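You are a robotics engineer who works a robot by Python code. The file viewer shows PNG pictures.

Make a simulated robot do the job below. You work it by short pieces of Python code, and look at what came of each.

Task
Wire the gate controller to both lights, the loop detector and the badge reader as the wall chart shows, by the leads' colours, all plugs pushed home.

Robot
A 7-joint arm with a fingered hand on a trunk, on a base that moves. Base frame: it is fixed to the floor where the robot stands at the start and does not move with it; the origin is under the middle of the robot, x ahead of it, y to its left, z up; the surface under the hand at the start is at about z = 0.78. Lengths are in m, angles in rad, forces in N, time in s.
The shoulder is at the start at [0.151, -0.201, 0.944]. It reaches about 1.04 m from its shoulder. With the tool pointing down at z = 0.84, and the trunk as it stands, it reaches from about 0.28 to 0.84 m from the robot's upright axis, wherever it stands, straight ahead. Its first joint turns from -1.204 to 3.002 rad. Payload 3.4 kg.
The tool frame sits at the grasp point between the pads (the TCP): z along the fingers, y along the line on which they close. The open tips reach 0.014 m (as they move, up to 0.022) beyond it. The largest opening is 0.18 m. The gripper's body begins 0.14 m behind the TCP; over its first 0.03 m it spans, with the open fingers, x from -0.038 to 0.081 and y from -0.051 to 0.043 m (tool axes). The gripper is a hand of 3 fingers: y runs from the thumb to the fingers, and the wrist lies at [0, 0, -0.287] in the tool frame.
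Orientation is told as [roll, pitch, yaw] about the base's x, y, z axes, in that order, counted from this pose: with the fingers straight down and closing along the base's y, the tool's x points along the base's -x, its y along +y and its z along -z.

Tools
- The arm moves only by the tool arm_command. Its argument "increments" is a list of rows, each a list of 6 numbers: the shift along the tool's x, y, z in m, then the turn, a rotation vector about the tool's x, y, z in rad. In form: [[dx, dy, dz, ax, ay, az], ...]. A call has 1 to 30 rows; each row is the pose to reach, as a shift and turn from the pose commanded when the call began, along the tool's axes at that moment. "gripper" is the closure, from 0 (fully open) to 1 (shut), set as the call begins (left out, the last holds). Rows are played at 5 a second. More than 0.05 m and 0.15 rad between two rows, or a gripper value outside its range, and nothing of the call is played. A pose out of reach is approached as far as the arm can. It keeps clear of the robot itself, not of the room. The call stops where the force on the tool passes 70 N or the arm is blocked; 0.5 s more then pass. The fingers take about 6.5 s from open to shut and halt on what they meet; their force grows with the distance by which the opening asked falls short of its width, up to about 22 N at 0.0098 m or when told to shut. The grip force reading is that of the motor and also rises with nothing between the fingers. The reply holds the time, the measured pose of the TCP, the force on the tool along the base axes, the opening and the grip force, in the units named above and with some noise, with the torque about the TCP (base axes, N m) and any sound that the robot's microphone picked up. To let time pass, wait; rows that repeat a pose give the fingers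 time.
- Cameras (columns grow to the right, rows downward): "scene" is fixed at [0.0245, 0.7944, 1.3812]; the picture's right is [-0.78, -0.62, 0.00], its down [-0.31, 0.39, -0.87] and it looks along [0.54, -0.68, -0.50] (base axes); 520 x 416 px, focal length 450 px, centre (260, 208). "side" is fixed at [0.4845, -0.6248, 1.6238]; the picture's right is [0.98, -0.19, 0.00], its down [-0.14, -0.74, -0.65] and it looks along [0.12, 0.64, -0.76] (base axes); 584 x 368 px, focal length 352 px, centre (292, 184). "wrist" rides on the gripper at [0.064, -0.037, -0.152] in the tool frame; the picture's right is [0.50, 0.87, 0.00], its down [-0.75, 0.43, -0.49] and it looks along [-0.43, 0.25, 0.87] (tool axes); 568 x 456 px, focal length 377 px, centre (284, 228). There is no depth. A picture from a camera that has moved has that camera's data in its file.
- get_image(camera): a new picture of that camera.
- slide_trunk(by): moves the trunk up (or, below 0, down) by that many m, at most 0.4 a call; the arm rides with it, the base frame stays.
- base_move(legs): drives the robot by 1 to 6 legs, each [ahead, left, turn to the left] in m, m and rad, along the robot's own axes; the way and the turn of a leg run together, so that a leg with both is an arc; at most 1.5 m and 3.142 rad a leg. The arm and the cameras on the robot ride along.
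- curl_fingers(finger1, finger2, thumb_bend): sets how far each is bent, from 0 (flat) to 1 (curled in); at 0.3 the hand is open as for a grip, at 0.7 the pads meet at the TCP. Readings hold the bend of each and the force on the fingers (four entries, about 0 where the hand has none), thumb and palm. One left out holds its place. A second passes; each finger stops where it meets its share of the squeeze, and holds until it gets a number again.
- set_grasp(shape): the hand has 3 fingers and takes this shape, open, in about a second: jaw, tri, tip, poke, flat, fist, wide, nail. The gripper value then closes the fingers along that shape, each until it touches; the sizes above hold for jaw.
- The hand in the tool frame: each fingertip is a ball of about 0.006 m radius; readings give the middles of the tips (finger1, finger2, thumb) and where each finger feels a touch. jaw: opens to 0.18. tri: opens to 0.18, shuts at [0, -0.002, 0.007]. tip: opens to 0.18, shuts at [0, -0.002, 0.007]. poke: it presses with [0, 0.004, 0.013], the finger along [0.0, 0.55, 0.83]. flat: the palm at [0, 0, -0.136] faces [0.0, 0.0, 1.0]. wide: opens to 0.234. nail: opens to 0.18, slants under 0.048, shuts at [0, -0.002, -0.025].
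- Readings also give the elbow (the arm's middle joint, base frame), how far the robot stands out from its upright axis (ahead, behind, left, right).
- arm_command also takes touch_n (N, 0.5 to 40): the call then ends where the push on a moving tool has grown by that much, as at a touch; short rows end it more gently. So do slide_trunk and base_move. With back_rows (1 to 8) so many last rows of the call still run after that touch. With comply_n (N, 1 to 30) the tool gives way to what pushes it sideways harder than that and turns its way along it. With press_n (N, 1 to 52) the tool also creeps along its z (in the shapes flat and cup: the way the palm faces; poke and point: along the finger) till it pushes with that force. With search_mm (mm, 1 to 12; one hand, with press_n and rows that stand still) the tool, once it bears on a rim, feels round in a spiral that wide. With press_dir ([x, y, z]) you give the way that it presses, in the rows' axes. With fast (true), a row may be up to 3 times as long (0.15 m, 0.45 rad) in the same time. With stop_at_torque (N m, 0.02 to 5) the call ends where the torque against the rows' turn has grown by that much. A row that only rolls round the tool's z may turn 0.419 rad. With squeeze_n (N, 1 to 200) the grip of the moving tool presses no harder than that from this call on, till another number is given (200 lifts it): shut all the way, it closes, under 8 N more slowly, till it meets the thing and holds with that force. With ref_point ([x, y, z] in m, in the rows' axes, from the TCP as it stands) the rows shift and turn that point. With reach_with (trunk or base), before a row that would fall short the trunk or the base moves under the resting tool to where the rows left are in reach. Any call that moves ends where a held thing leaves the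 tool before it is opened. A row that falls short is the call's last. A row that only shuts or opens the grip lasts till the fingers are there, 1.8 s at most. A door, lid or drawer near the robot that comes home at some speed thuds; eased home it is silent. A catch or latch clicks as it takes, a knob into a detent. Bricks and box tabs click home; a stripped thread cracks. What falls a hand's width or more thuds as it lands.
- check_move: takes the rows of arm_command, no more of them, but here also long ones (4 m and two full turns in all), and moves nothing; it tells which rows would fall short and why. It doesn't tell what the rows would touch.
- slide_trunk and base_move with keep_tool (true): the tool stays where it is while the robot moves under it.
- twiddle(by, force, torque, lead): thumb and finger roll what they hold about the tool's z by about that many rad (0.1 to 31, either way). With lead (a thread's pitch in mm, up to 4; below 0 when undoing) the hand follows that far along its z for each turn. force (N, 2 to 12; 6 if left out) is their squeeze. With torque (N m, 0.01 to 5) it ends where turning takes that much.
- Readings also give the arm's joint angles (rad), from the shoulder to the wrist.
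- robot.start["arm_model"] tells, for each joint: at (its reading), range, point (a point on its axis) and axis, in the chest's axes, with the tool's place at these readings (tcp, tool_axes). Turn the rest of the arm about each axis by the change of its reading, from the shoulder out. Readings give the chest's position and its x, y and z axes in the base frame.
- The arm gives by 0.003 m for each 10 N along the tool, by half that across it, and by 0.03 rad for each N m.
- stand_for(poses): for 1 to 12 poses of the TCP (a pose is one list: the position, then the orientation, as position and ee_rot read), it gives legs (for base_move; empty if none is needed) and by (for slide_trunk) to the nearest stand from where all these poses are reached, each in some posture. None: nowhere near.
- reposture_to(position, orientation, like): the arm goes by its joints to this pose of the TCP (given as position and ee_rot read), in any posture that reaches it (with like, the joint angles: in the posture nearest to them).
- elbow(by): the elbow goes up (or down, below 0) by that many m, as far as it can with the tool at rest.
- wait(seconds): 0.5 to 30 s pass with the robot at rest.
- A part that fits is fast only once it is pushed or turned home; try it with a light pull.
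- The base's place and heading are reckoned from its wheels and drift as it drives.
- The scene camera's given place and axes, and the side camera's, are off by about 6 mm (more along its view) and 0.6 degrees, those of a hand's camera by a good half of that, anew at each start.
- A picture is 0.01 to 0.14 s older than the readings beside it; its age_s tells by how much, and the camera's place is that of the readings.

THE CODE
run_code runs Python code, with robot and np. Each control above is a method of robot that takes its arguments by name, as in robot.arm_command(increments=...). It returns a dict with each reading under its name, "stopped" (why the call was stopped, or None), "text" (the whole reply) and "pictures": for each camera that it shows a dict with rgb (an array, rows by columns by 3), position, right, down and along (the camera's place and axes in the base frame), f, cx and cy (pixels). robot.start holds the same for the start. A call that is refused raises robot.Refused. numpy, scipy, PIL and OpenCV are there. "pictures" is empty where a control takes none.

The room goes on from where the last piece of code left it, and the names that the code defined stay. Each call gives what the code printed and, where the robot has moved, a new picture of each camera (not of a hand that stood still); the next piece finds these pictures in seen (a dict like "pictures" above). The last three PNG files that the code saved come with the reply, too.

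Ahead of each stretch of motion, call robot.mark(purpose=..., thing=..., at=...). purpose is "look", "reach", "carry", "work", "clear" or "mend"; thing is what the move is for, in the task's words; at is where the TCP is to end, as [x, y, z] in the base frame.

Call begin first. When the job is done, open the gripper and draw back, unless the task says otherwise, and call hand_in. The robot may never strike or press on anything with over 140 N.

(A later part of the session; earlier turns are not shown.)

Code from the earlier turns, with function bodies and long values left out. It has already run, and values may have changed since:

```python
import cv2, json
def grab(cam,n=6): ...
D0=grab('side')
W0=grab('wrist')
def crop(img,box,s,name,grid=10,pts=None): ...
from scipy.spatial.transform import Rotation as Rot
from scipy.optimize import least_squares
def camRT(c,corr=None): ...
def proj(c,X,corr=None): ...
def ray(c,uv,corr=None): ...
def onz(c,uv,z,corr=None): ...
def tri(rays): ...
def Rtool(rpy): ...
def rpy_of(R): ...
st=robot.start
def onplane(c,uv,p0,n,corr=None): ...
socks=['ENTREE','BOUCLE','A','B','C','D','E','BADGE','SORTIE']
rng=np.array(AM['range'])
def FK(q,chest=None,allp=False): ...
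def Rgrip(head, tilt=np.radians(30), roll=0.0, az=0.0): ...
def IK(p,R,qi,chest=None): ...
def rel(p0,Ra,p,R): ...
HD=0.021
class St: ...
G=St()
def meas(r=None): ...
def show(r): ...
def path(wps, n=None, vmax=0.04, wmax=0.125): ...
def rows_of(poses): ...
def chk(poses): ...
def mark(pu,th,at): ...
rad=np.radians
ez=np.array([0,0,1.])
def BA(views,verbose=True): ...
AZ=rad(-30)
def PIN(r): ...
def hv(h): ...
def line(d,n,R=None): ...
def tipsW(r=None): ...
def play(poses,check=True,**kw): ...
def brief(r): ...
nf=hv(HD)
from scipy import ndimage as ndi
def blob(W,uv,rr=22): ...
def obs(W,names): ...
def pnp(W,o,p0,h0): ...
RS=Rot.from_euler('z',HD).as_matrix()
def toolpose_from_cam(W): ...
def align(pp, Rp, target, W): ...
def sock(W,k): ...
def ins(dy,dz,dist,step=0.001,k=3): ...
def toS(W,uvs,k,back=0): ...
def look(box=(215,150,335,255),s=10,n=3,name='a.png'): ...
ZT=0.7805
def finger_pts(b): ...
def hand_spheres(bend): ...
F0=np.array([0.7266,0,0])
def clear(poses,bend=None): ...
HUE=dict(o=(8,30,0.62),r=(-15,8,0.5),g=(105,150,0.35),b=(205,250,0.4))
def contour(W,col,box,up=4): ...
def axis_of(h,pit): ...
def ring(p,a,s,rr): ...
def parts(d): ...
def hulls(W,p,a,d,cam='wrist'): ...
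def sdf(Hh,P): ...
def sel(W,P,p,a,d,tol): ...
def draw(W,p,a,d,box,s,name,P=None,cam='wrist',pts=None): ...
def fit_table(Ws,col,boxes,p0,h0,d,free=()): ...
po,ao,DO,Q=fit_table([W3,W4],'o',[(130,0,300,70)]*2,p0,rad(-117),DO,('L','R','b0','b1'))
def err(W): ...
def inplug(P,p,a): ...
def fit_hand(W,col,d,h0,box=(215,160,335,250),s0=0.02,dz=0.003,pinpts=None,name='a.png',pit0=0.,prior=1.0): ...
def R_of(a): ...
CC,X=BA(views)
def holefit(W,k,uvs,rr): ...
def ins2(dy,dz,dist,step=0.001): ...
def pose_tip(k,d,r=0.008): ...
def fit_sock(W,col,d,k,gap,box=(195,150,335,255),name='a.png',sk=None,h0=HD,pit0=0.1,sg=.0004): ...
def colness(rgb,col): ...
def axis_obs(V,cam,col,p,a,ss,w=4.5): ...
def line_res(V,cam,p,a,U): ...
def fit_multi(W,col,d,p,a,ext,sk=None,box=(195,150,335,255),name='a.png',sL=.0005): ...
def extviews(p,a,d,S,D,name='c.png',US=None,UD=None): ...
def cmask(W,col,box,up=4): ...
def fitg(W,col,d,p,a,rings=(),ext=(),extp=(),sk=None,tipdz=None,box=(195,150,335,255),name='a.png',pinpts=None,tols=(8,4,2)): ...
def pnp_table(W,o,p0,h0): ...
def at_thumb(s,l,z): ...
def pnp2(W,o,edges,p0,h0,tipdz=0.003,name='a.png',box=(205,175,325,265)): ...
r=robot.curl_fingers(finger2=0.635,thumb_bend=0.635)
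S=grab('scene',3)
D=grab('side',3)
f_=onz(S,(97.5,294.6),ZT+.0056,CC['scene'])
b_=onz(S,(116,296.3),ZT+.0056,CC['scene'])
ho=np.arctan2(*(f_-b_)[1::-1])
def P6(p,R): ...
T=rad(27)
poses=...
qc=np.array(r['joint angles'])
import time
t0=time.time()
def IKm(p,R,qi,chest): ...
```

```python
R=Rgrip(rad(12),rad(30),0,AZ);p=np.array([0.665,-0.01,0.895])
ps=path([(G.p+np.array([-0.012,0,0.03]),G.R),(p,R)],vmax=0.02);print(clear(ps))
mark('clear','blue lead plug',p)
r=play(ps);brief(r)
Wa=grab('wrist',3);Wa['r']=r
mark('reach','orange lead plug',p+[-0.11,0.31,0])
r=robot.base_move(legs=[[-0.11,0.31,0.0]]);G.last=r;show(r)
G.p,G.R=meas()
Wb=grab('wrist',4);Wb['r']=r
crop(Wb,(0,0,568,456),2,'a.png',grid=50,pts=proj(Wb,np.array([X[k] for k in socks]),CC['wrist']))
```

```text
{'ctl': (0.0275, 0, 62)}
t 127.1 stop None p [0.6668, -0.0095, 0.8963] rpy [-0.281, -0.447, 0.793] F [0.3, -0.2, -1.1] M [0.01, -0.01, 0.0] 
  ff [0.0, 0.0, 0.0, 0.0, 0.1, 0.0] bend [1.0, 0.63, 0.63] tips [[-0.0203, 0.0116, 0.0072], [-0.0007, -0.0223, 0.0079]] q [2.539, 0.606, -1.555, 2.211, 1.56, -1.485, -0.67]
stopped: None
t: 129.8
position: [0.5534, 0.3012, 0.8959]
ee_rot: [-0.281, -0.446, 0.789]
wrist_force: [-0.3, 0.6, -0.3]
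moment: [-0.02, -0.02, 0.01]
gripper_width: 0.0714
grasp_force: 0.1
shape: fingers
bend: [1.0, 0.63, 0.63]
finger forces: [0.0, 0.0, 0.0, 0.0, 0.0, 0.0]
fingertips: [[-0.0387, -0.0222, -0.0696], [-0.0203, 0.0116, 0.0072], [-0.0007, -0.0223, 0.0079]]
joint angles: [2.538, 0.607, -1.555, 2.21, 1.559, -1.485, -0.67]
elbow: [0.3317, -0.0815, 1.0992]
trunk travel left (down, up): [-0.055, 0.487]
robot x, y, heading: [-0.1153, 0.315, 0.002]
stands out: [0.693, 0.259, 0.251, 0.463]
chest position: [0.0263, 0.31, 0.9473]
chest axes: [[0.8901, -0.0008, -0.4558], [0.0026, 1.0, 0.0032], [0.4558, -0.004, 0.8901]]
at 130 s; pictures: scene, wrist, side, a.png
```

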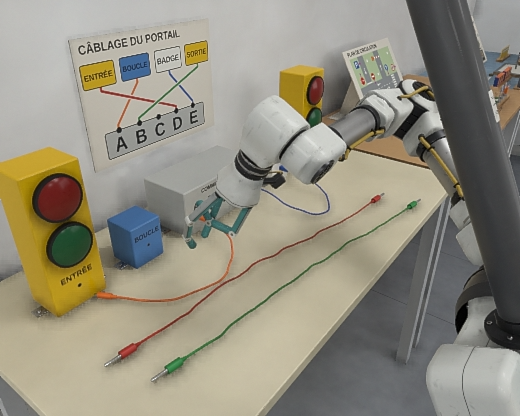

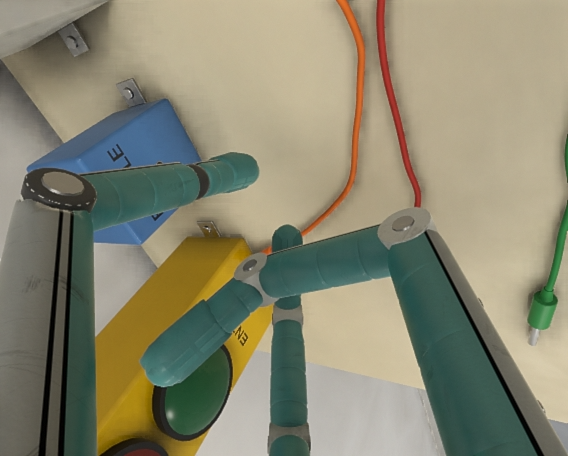

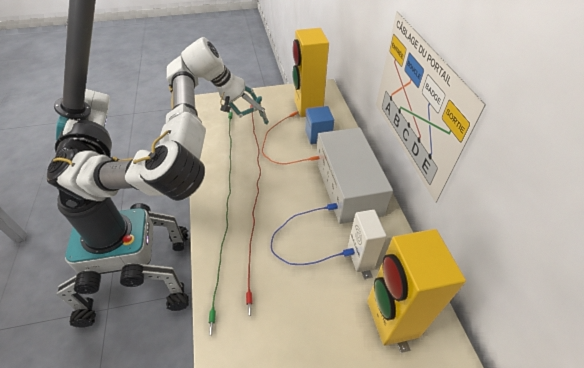

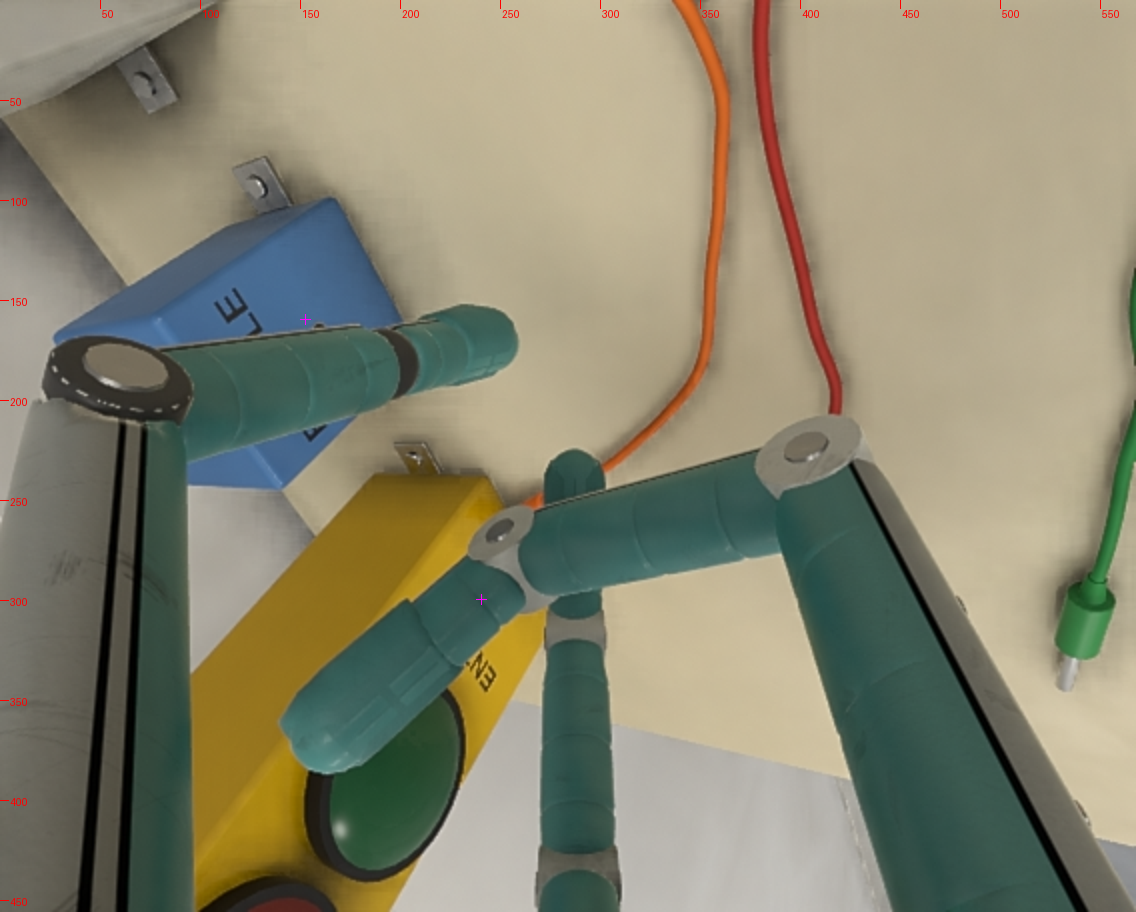

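```python
for a,b in [((155,309.3),(72.5,42)),((192.5,309),(128,93)),((272.5,343.5),(207.5,229))]:
    A_=onz(W0,a,ZT+.003,CC['wrist']);B_=onz(Wb,b,ZT+.003,CC['wrist']);print(A_,B_-A_)
print(onz(Wb,(542.5,310),ZT+.0075,CC['wrist'])-onz(W0,(420.4,230),ZT+.0075,CC['wrist']))
AZ3=rad(-26)
R=Rgrip(ho,rad(29),0,AZ3)
PB=np.array([-0.0028,-0.0008,0.007])
pg=f_-hv(ho)*0.036+ez*0.002-R@PB
print(clear([(pg,R),(pg+ez*.02,R)]))
ps=path([(pg-hv(ho)*0.012+ez*0.022,R)],vmax=0.025);print(clear(ps),chk(ps))
# lamp overhang from the side camera's grazing view
for uv in [(292.6,47),(292.4,72)]: print((onplane(D0,uv,X['ENTREE'],RS[:,1],CC['side'])-X['ENTREE'])@RS)
```

```text
[0.7889 0.2053 0.7835] [-0.0017  0.0073  0.    ]
[0.7578 0.2576 0.7835] [-0.0007  0.005   0.    ]
[0.7605 0.4077 0.7835] [-0.0025  0.0095  0.    ]
[-0.0032  0.005  -0.    ]
{'boucle': (0.0265, 0, 48), 'ent': (0.0159, 0, 61), 'lampE': (0.0106, 1, 20)}
{'ent': (0.0278, 10, 62), 'lampE': (0.0225, 10, 20)} (True, 'every row is in reach\nfingertips at the last pose, as now bent (base frame): [[0.667, 0.425, 0.897], [0.665, 0.449, 0.815], [0.682, 0.415, 0.812]]')
[-0.0209 -0.      0.2131]
[-0.0212 -0.      0.1196]
at 130 s; pictures: scene, wrist, side
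```

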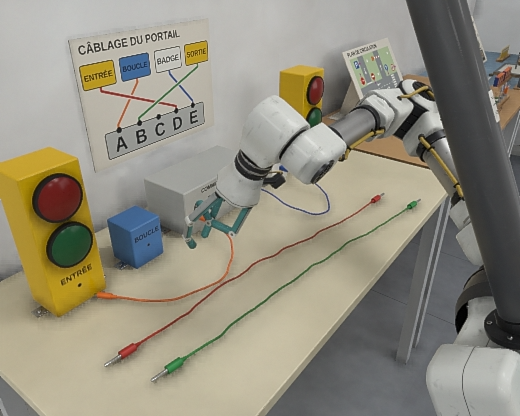

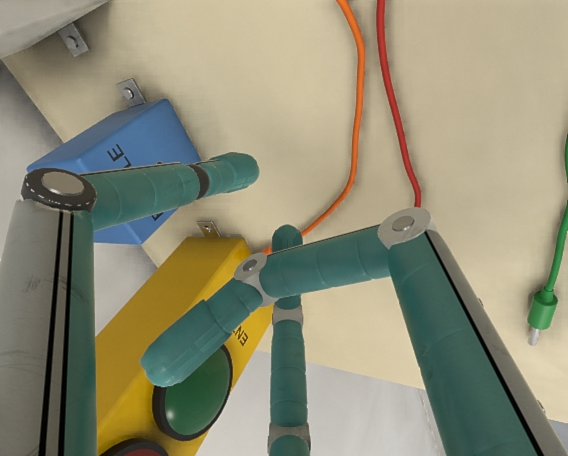

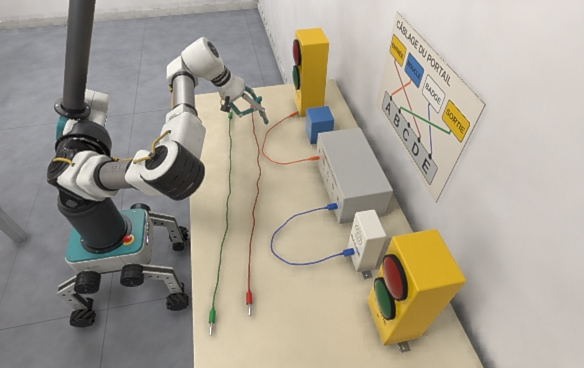

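```python
X0={k:v.copy() for k,v in X.items()};F00=F0.copy();HD0=HD;PV=np.array([0.72,0.3,0])
def set_drift(d):
    global DR,X,F0,HD,RS,nf,RD
    DR=np.array(d,float);RD=Rot.from_euler('z',DR[3]).as_matrix()
    X={k:TW(v) for k,v in X0.items()};F0=TW(F00);HD=HD0+DR[3];RS=Rot.from_euler('z',HD).as_matrix();nf=hv(HD)
def TW(v): return RD@(v-PV)+PV+DR[:3]
_grab=grab
def grab(cam,n=4):
    q=_grab(cam,n)
    if cam!='wrist':
        q['position']=TW(np.array(q['position']))
        for k in ('right','down','along'): q[k]=RD@np.array(q[k])
    return q
set_drift([-0.002,0.006,0,0.0])
pg=TW(f_)-hv(ho)*0.036+ez*0.002-R@PB
p=pg-hv(ho)*0.008+ez*0.014
mark('reach','orange lead plug',p)
r=play(path([(p,R)],vmax=0.025));brief(r)
Wc=look(box=(0,0,568,456),s=2,name='b.png')
po,ao,_,Q=fit_table([Wc],'o',[(190,150,330,250)],TW(f_),ho,DO);draw(Wc,po,ao,DO,(190,150,330,250),8,'a.png',Q)
print(inplug(tipsW()[1:],po,ao),err(Wc))
```

```text
t 132.4 stop None p [0.6637, 0.4331, 0.8071] rpy [-0.239, -0.453, 1.042] F [0.3, 0.5, 0.2] M [-0.02, 0.04, 0.04] 
  ff [0.1, 0.0, 0.1, 0.1, 0.1, 0.0] bend [1.0, 0.63, 0.63] tips [[-0.0203, 0.0116, 0.0072], [-0.0007, -0.0223, 0.0079]] q [2.302, 0.318, -1.63, 1.777, 1.396, -1.244, -1.035]
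[0.7068 0.4555] head 29.637517951157953 {} rms 0.3114009889572276
[[-0.0338  0.0214  0.0211]
 [-0.0353 -0.0177  0.0191]] [ 0.0007 -0.0003 -0.0003]
at 132 s; pictures: scene, wrist, side, b.png, a.png
```

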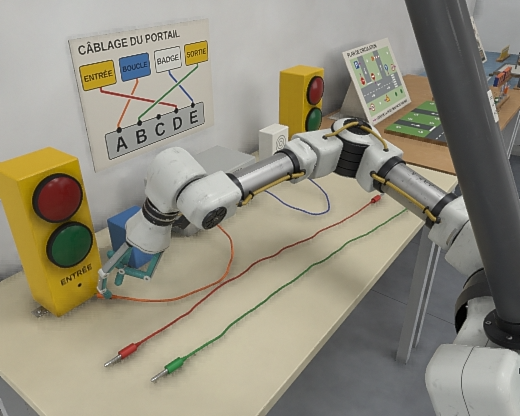

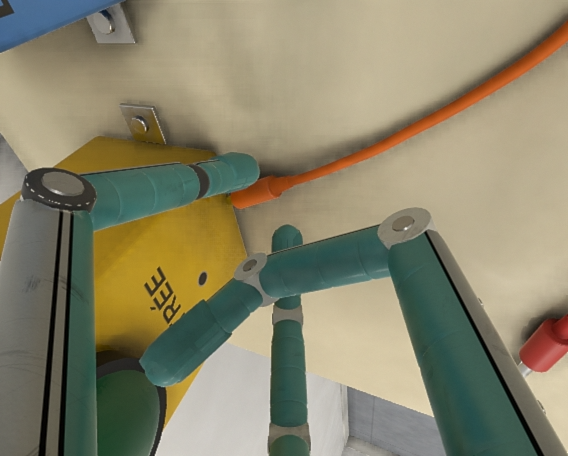

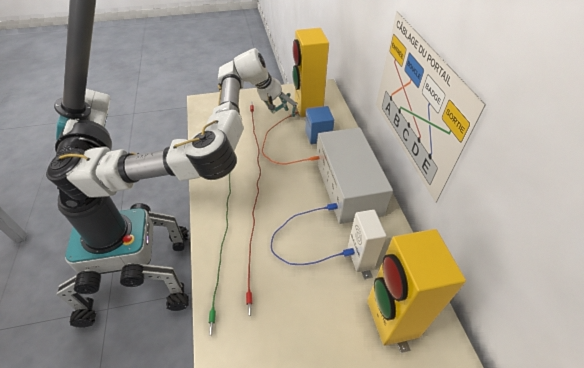

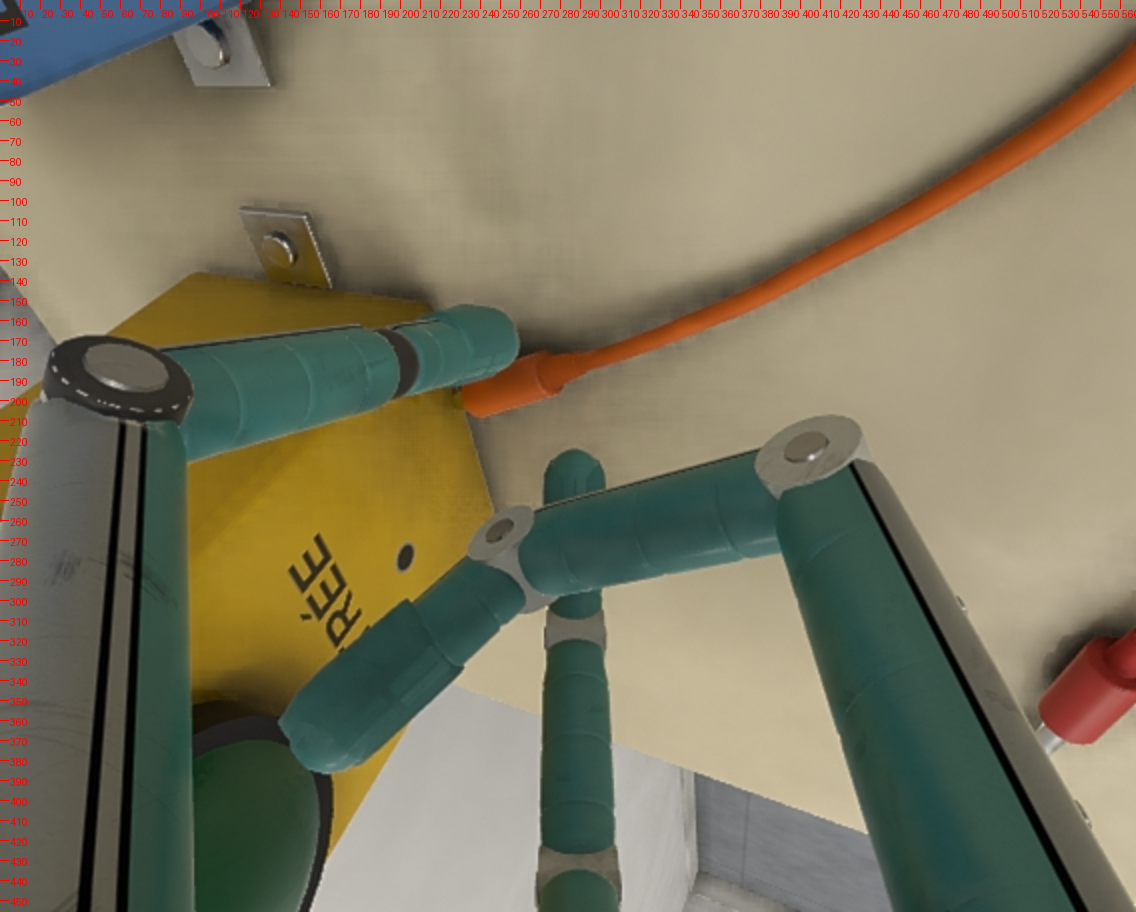

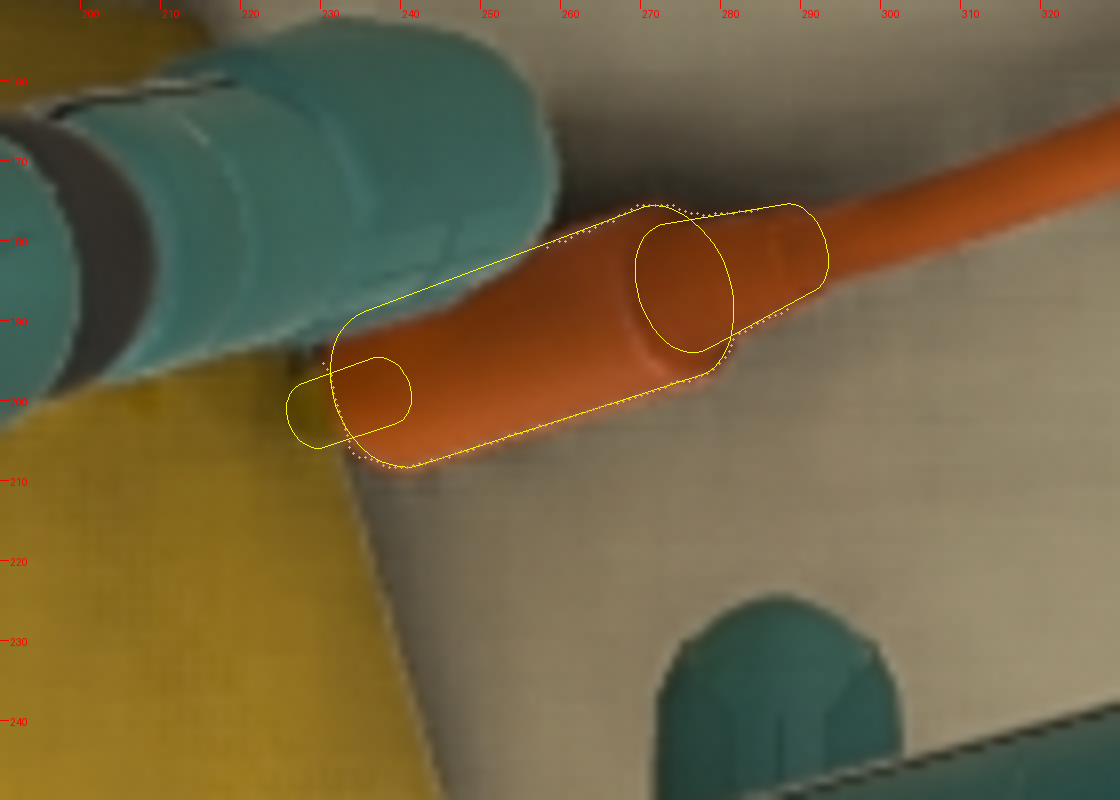

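```python
newobs=[(Wc,obs(Wc,['ENTREE']))]
t=inplug(tipsW()[1:],po,ao).mean(0)
pg=G.p+R_of(ao)@(np.array([-0.0295,0.0,0.0053])-t)
mark('reach','orange lead plug',pg)
r=play(path([(pg,G.R)],vmax=0.007));brief(r)
Wd=grab('wrist',3);Wd['r']=r
po,ao,_,Q=fit_table([Wd],'o',[(190,150,330,250)],po,ho,DO);draw(Wd,po,ao,DO,(190,150,330,250),8,'a.png',Q)
pm,Rm=toolpose_from_cam(Wd);t=inplug(pm+np.array(r['fingertips'][1:])@Rm.T,po,ao);print(t)
assert abs(t.mean(0)[0]+.0295)<.0025 and abs(t.mean(0)[1])<.003 and t.mean(0)[2]<.0072
r=robot.curl_fingers(finger2=0.72,thumb_bend=0.707);G.last=r;brief(r);print(inplug(tipsW()[1:],po,ao))
We=look(box=(195,150,335,255),s=8,name='b.png')
```

```text
ENTREE [204.0832 279.1528] [202.7244 278.744 ] 83.9
t 133.8 stop None p [0.6694, 0.4345, 0.7917] rpy [-0.239, -0.453, 1.042] F [-0.3, -0.3, -0.4] M [0.01, 0.02, 0.0] 
  ff [0.0, 0.1, 0.1, 0.1, 0.1, 0.1] bend [1.0, 0.63, 0.63] tips [[-0.0203, 0.0116, 0.0072], [-0.0007, -0.0223, 0.0079]] q [2.286, 0.311, -1.656, 1.766, 1.377, -1.216, -1.033]
[0.706  0.4535] head 28.9836326934226 {} rms 0.6131431706711342
[[-0.0271  0.0201  0.0051]
 [-0.0281 -0.019   0.0031]]
t 135.2 stop None p [0.6677, 0.4355, 0.7923] rpy [-0.238, -0.456, 1.043] F [0.5, 0.4, 1.5] M [0.01, 0.0, 0.04] 
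  ff [0.0, 10.6, 0.0, 0.0, 8.7, 0.0] bend [1.0, 0.7, 0.69] tips [[-0.0042, 0.005, 0.0064], [-0.0003, -0.0066, 0.0073]] q [2.288, 0.311, -1.656, 1.765, 1.377, -1.216, -1.033]
   mean force : [0.19, 0.04, 1.6]
   touch : [None, [-0.0033, 0.0024, 0.0099], [-0.0014, -0.0039, 0.0092]]
[[-0.0379  0.0093  0.0014]
 [-0.0357 -0.0028  0.0013]]
at 135 s; pictures: scene, wrist, side, a.png, b.png
```

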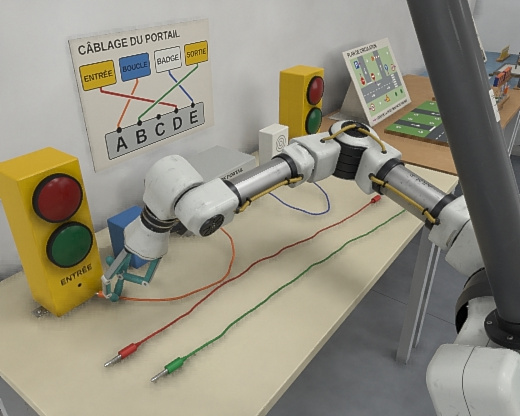

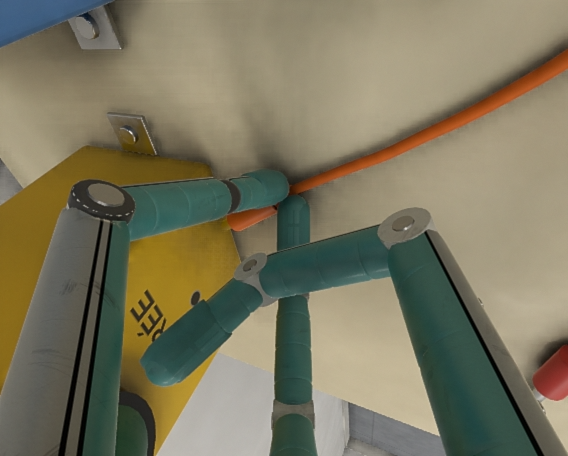

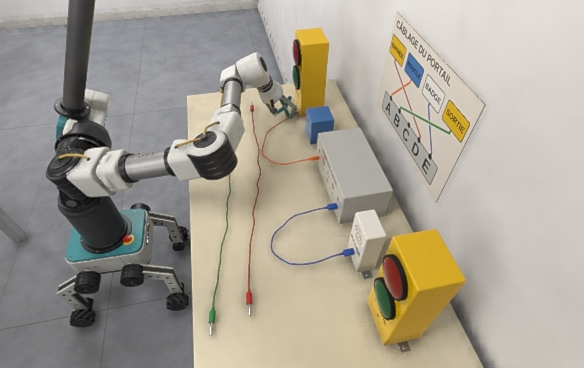

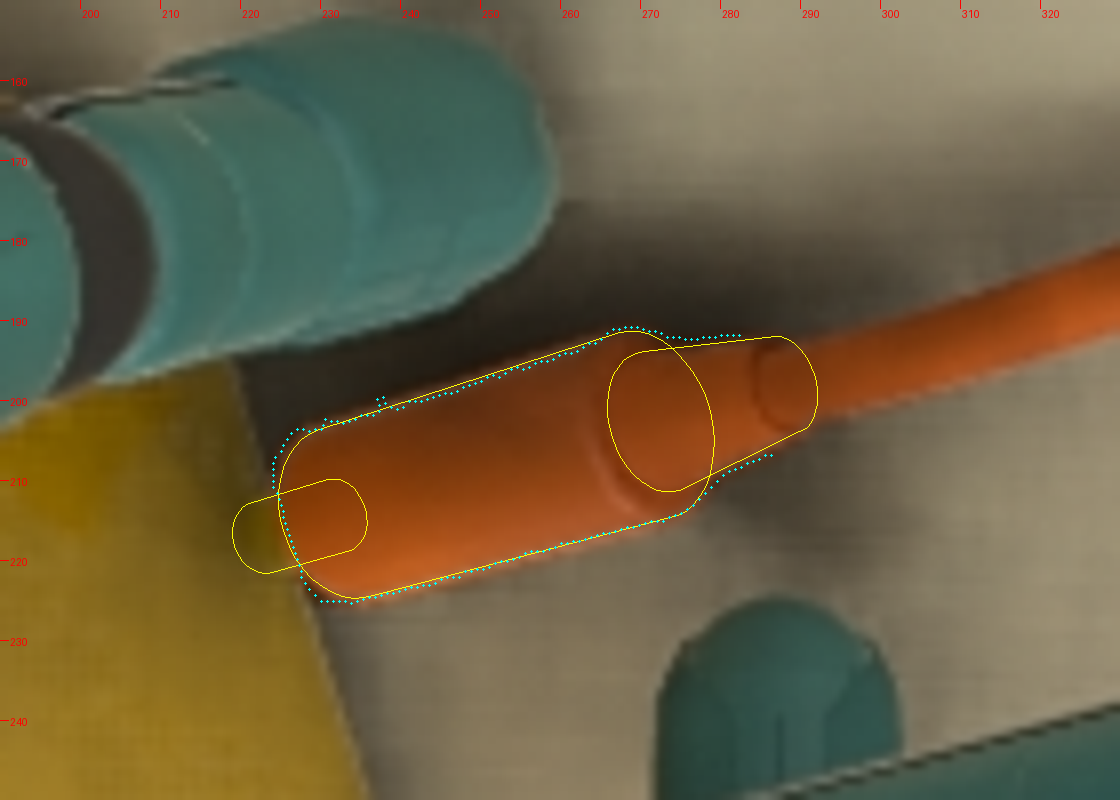

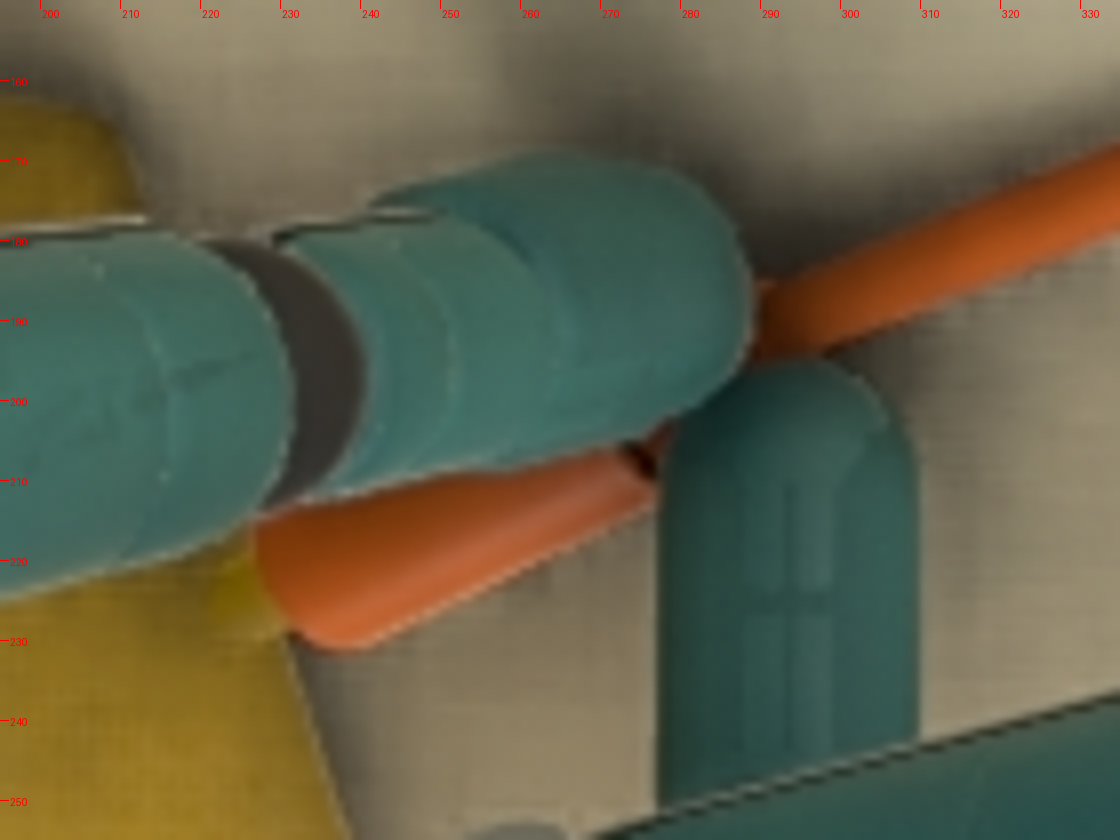

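```python
rings=[('b0',[(274,206.8),(276.3,209.2)]),('b1',[(291.3,185.2)])]
p1,a1=fitg(We,'o',DO,po,axis_of(rad(30),rad(6)),rings,tols=(12,6,3,2))
print('rear z',(p1-a1*DO['L'])[2])
S=grab('scene',4);D=grab('side',4);extviews(p1,a1,DO,S,D)
```

```text
front [0.7016 0.4529 0.7913] head,pitch [36.0973  7.2181] L [0.0289] sd [0.0027 0.0036 0.0028 0.0282 0.057 ] [] 
 tips [[-0.0326  0.0095 -0.0003]
 [-0.032  -0.0027 -0.0004]]
rear z 0.7876692314067856
at 135 s; pictures: a.png, c.png
```

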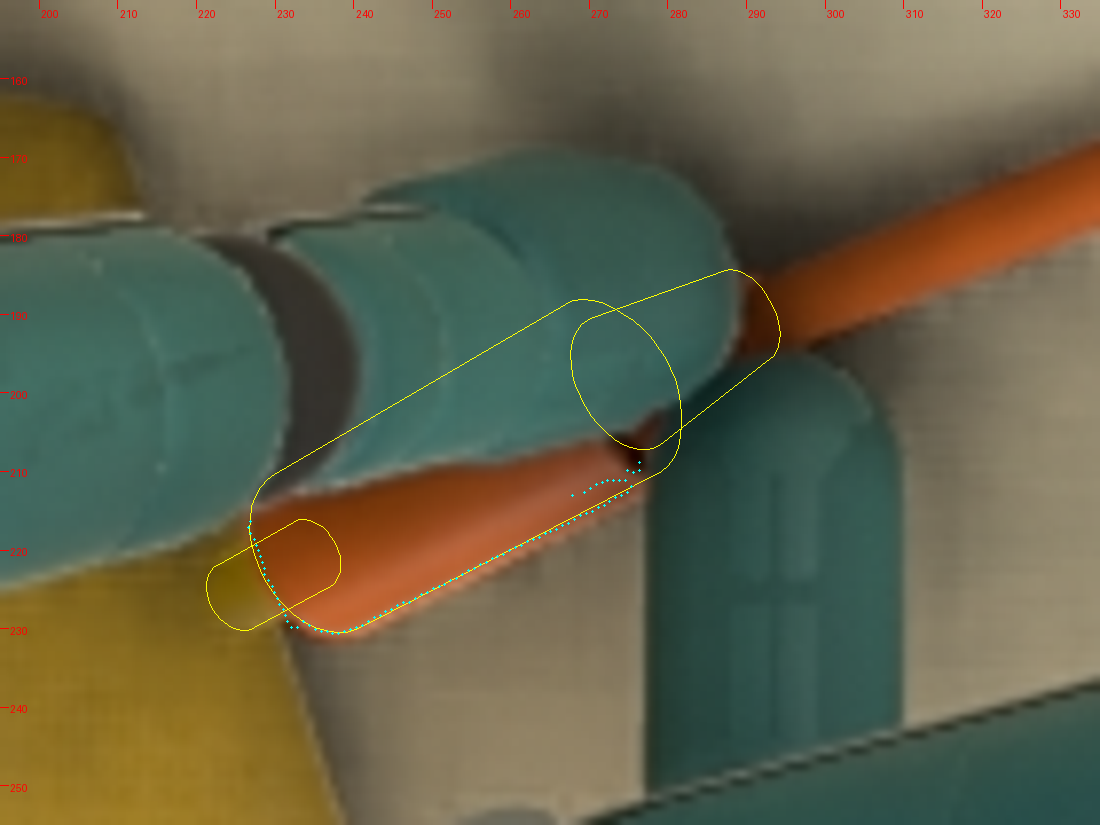

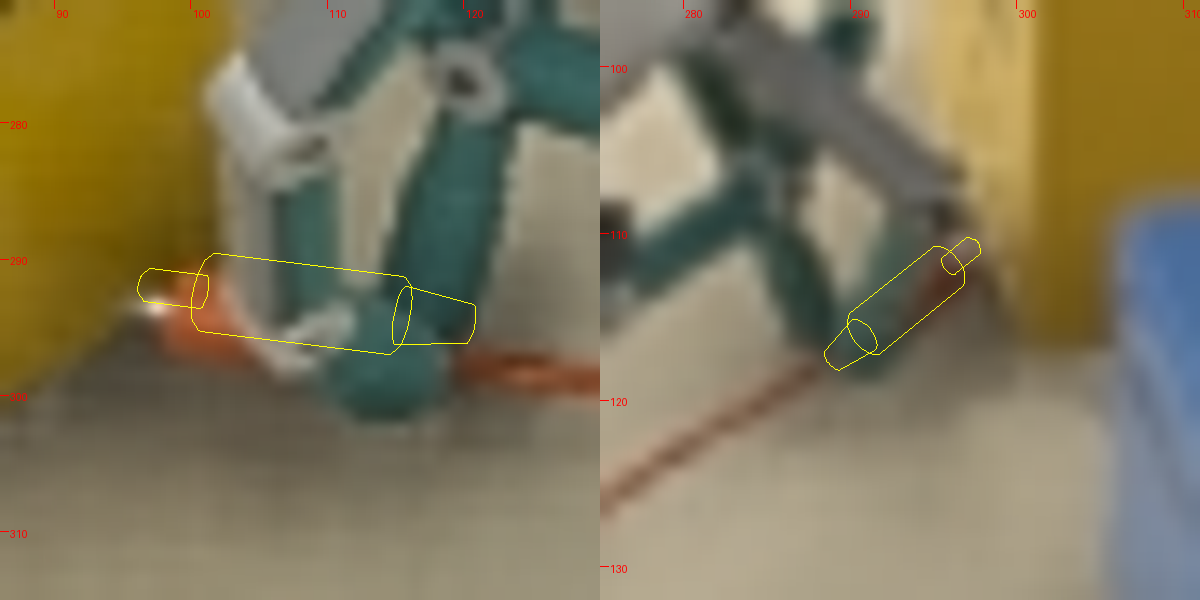

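```python
p1,a1=fitg(We,'o',DO,po,axis_of(rad(30),rad(6)),rings,tipdz=0.0038,tols=(12,6,3,2))
pn,Rn=align(p1,R_of(a1),X['BOUCLE']-nf*(DO['pl']+0.016)-ez*0.002,We)
ps=path([(G.p-hv(ho)*0.014+ez*0.010,G.R),((G.p+pn)/2-nf*0.018,None),(pn,Rn)],vmax=0.014,wmax=0.08);print(len(ps),clear(ps))
mark('carry','orange lead plug',pn)
r=play(ps);brief(r)
Wf=look(box=(195,150,335,255),s=8,name='b.png')
```

```text
front [0.704  0.456  0.7889] head,pitch [34.6818  9.8423] L [0.0289] sd [0.0006 0.0008 0.0007 0.0131 0.0201] [] 
 tips [[-0.036   0.0075  0.0043]
 [-0.0351 -0.0047  0.004 ]]
13 {'ent': (0.0272, 0, 59), 'lampE': (0.0164, 0, 20)}
t 138.4 stop None p [0.6519, 0.3149, 0.8317] rpy [-0.16, -0.297, 0.433] F [-0.5, 0.8, -0.3] M [0.02, -0.01, 0.02] 
  ff [0.0, 9.7, 0.1, 0.0, 8.6, 0.0] bend [1.0, 0.7, 0.69] tips [[-0.0039, 0.0032, 0.0057], [-0.0007, -0.0084, 0.0075]] q [2.41, 0.382, -1.641, 1.747, 1.583, -1.534, -0.623]
   touch : [None, [-0.0029, 0.0013, 0.0096], [-0.001, -0.0052, 0.0091]]
at 138 s; pictures: scene, wrist, side, a.png, b.png
```

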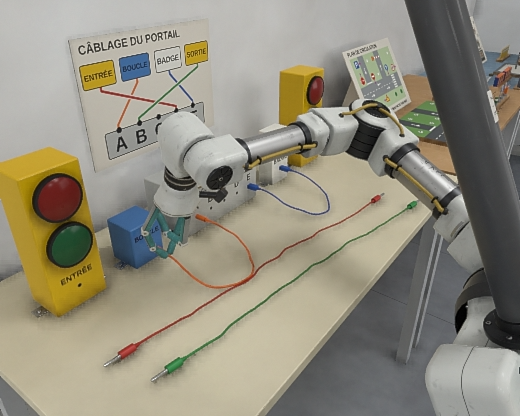

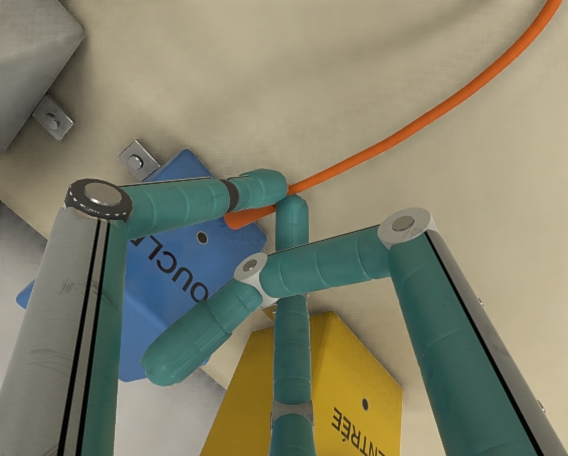

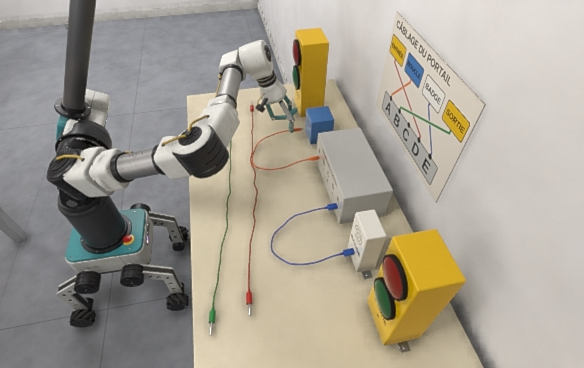

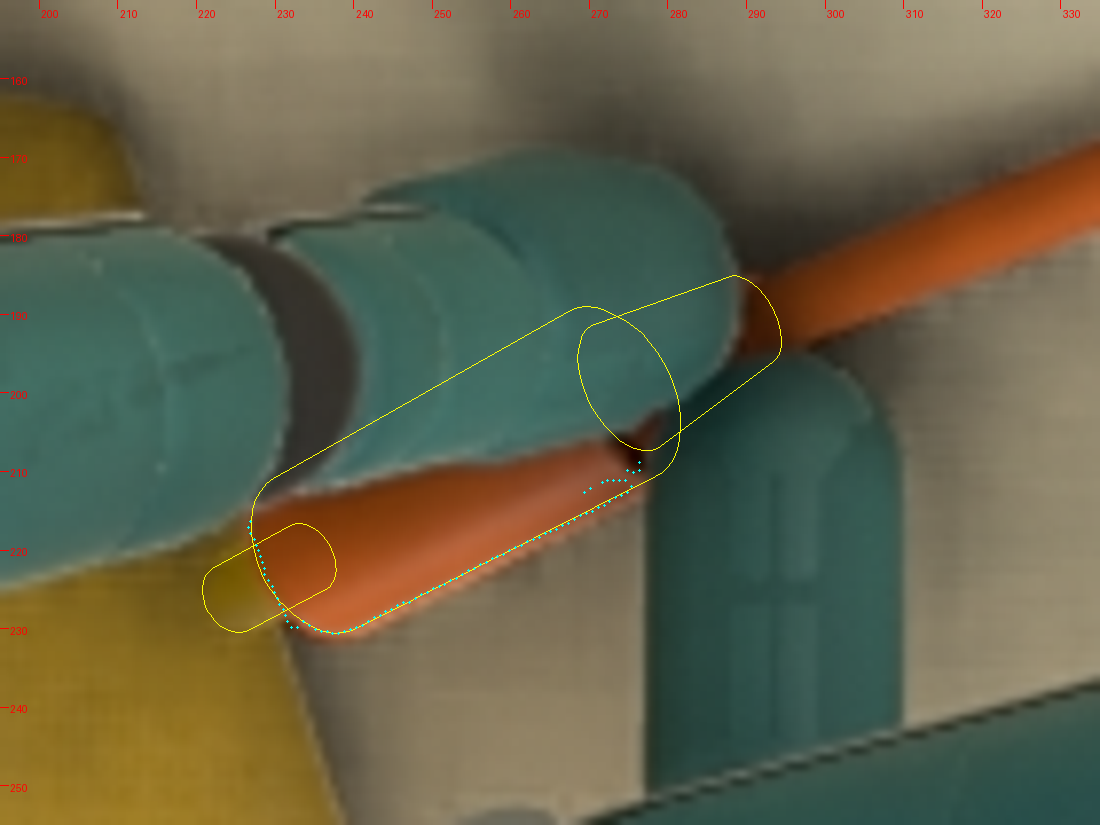

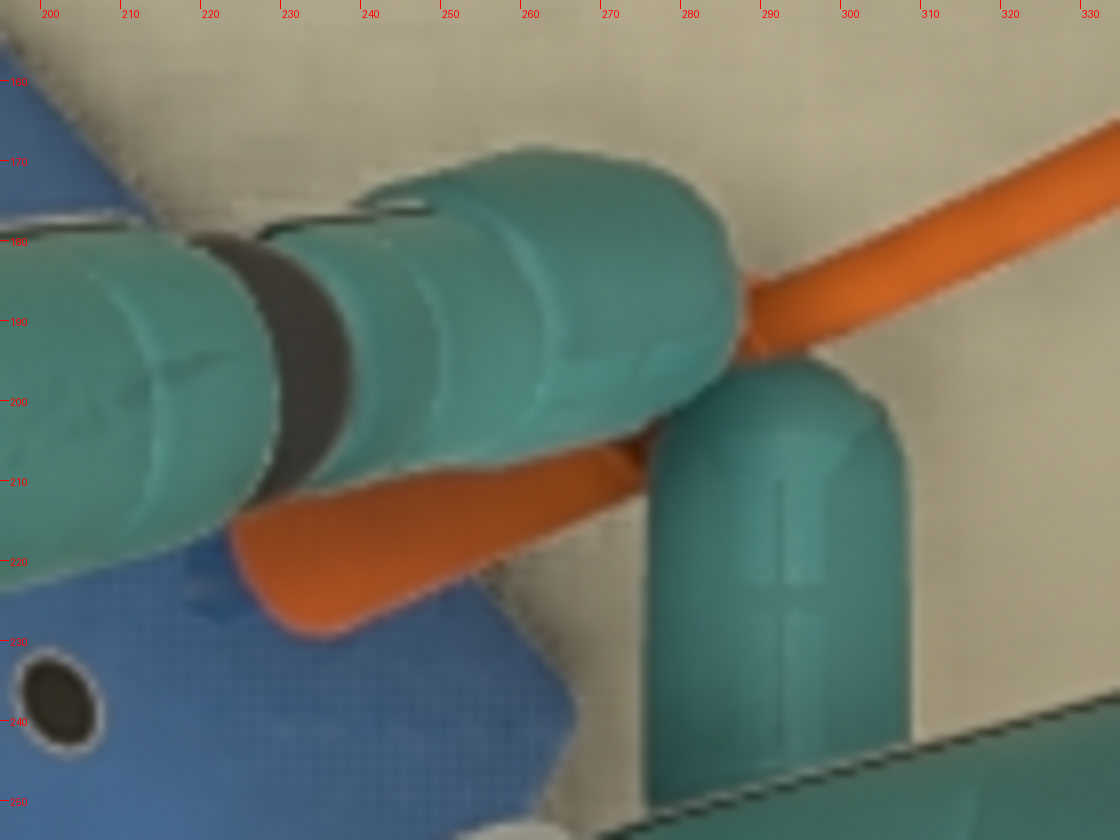

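```python
def _cmask(W,col,box,up=4):
    im=cv2.resize(W['rgb'][box[1]:box[3],box[0]:box[2]].astype(np.float32)/255,None,fx=up,fy=up,interpolation=cv2.INTER_CUBIC).clip(0,1)
    hsv=cv2.cvtColor(im,cv2.COLOR_RGB2HSV);H,S_,V=hsv[...,0],hsv[...,1],hsv[...,2]
    lo,hi,s=HUE[col];Hs=np.where(H>330,H-360,H)
    m=(Hs>lo)&(Hs<hi)&(S_>s)&(V>0.08)
    m=ndi.binary_fill_holes(ndi.binary_opening(m,iterations=3))
    occ=ndi.binary_opening((H>155)&(H<195)&(S_>0.25)&(V>0.1),iterations=3)
    return m,occ
newobs.append((Wf,obs(Wf,['ENTREE','BOUCLE'])))
def fit_drift():
    def f(d):
        set_drift(d);o=[(d-np.array([-.002,.006,0,0]))/np.array([.002,.003,.001,.006])]
        for W,ob in newobs:
            for k,uv in ob.items():
                p,dr=ray(W,uv,CC['wrist']);v=X[k]-p;o.append((v-dr*(v@dr))/.0009)
        return np.concatenate(o)
    s=least_squares(f,DR.copy(),x_scale=.001);set_drift(s.x);print('drift',s.x,np.sqrt(np.diag(np.linalg.inv(s.jac.T@s.jac))),s.fun.round(1))
fit_drift()
S=grab('scene',4);D=grab('side',4)
rings=[('b0',[(271.8,206),(274.5,208.6)]),('b1',[(289.2,184.3),(288.2,191.5),(290.3,193.8)])]
mid=tipsW()[1:].mean(0);p0=mid+nf*0.036-ez*.004
po,ao=fitg(Wf,'o',DO,p0,nf,rings,tipdz=0.004)
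UD=axis_obs(D,'side','o',po,ao,[-.005,-.012,-.018,-.049]);US=axis_obs(S,'scene','o',po,ao,[-.045])
po,ao=fitg(Wf,'o',DO,po,ao,rings,[(D,'side',UD)],tipdz=0.004)
extviews(po,ao,DO,S,D,UD=UD,US=US)
sk=sock(Wf,'BOUCLE');print((po+ao*DO['pl']-sk)@RS)
```

```text
ENTREE [364.7821 404.3697] [365.2337 404.4754] 52.5
BOUCLE [202.97   239.4141] [202.2915 237.7827] 76.2
drift [-0.0023  0.0052  0.0002 -0.0006] [0.001  0.0009 0.0007 0.0047] [-0.2 -0.3  0.2 -0.1 -0.6  0.2 -0.4  0.5 -0.4 -0.1  0.2  0.3  0.3]
front [0.6909 0.3105 0.8242] head,pitch [-1.9122  0.0231] L [0.0287] sd [0.0007 0.0004 0.0008 0.011  0.0172] [] 
 tips [[-0.0353  0.0061  0.0042]
 [-0.0328 -0.0058  0.0033]]
front [0.6909 0.3106 0.8242] head,pitch [-1.9214  0.1097] L [0.0287] sd [0.0007 0.0004 0.0007 0.011  0.0169] [array([ 0.06,  0.06,  0.05, -0.23])] 
 tips [[-0.0353  0.0061  0.0042]
 [-0.0328 -0.0058  0.0034]]
[-0.0172 -0.0023 -0.0003]
at 138 s; pictures: a.png, c.png
```

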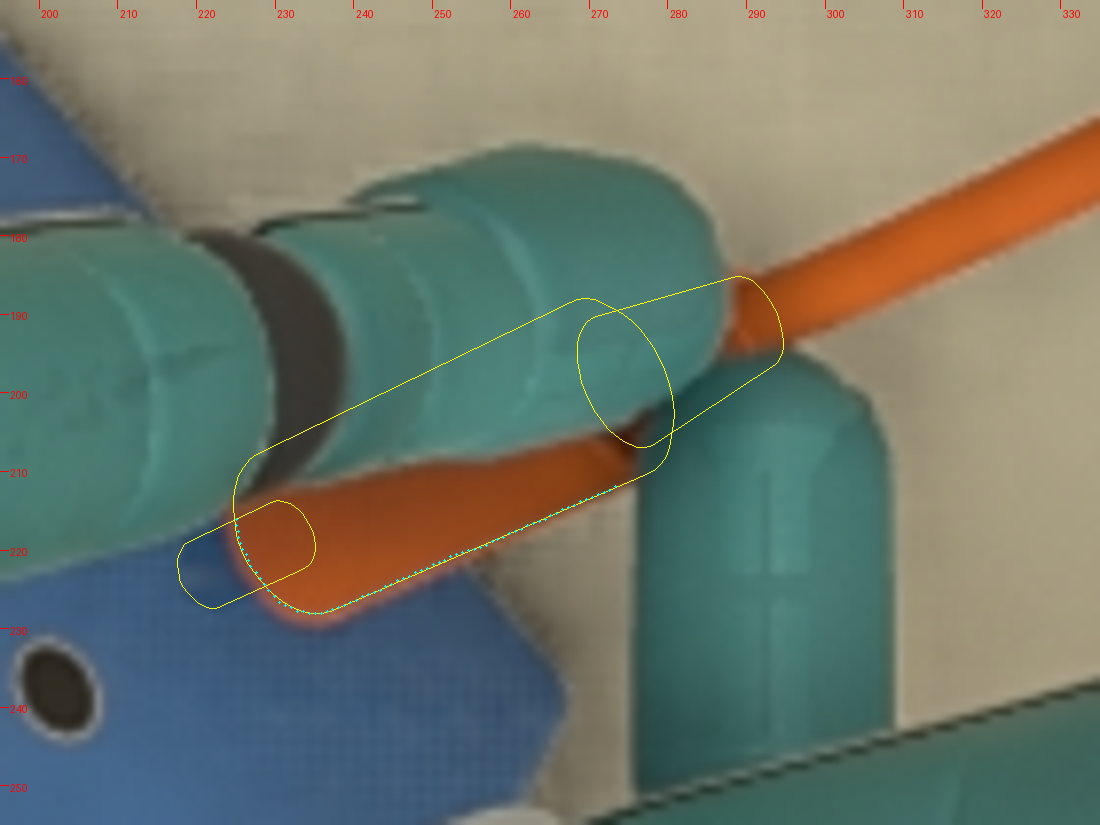

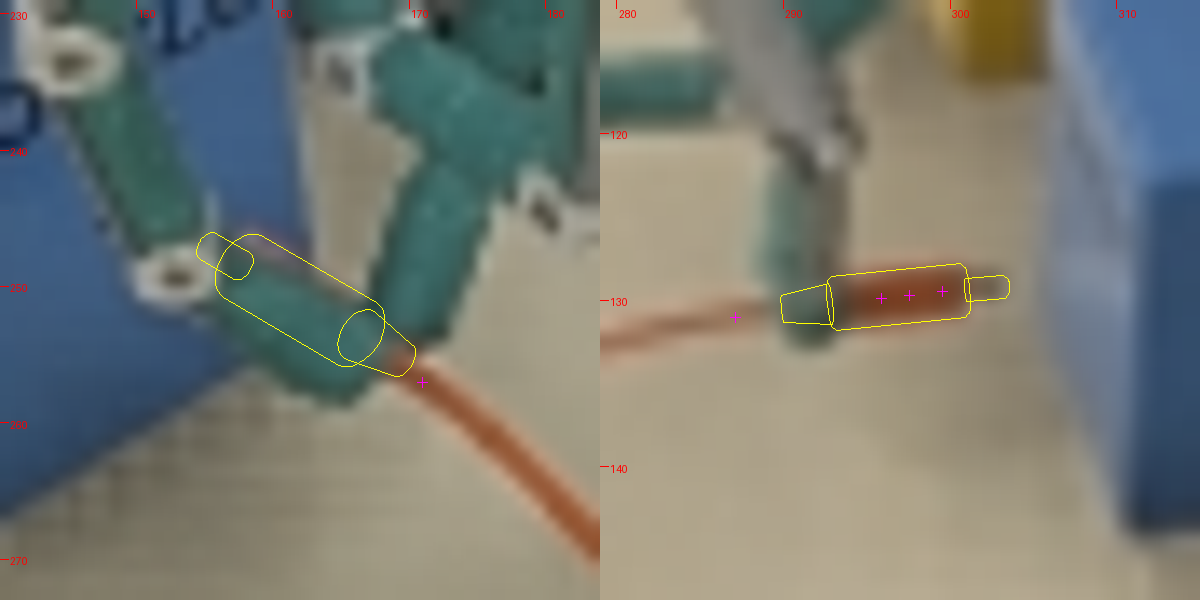

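```python
pm,Rm=toolpose_from_cam(Wf);pl_t=(Rm.T@(po-pm),Rm.T@ao)
pn,Rn=align(po,R_of(axis_of(rad(-1.9),rad(-0.7))),sk-nf*(DO['pl']+0.0025),Wf)
mark('carry','orange lead plug',pn)
r=play(path([(pn,Rn)],vmax=0.006,wmax=0.05));brief(r)
Wr=look(box=(200,195,260,245),s=20,name='b.png')
pm,Rm=toolpose_from_cam(Wr);po,ao=pm+Rm@pl_t[0],Rm@pl_t[1]
tp=(po+ao*DO['pl']-X['BOUCLE'])@RS;print(tp)
draw(Wr,po,ao,DO,(200,195,260,245),20,'a.png',pts=proj(Wr,ring(X['BOUCLE'],nf,0,.0032)[::5],CC['wrist']))
```

```text
t 140.7 stop None p [0.665, 0.3134, 0.833] rpy [-0.166, -0.301, 0.483] F [-0.1, -0.7, 0.9] M [0.0, -0.02, 0.0] 
  ff [0.1, 9.6, 0.0, 0.0, 8.3, 0.0] bend [1.0, 0.7, 0.69] tips [[-0.0039, 0.0032, 0.0057], [-0.0007, -0.0084, 0.0075]] q [2.41, 0.377, -1.656, 1.714, 1.576, -1.503, -0.698]
   touch : [None, [-0.0027, 0.0002, 0.0093], [-0.0008, -0.0053, 0.0085]]
[-0.0033  0.0009 -0.0019]
at 141 s; pictures: scene, wrist, side, b.png, a.png
```

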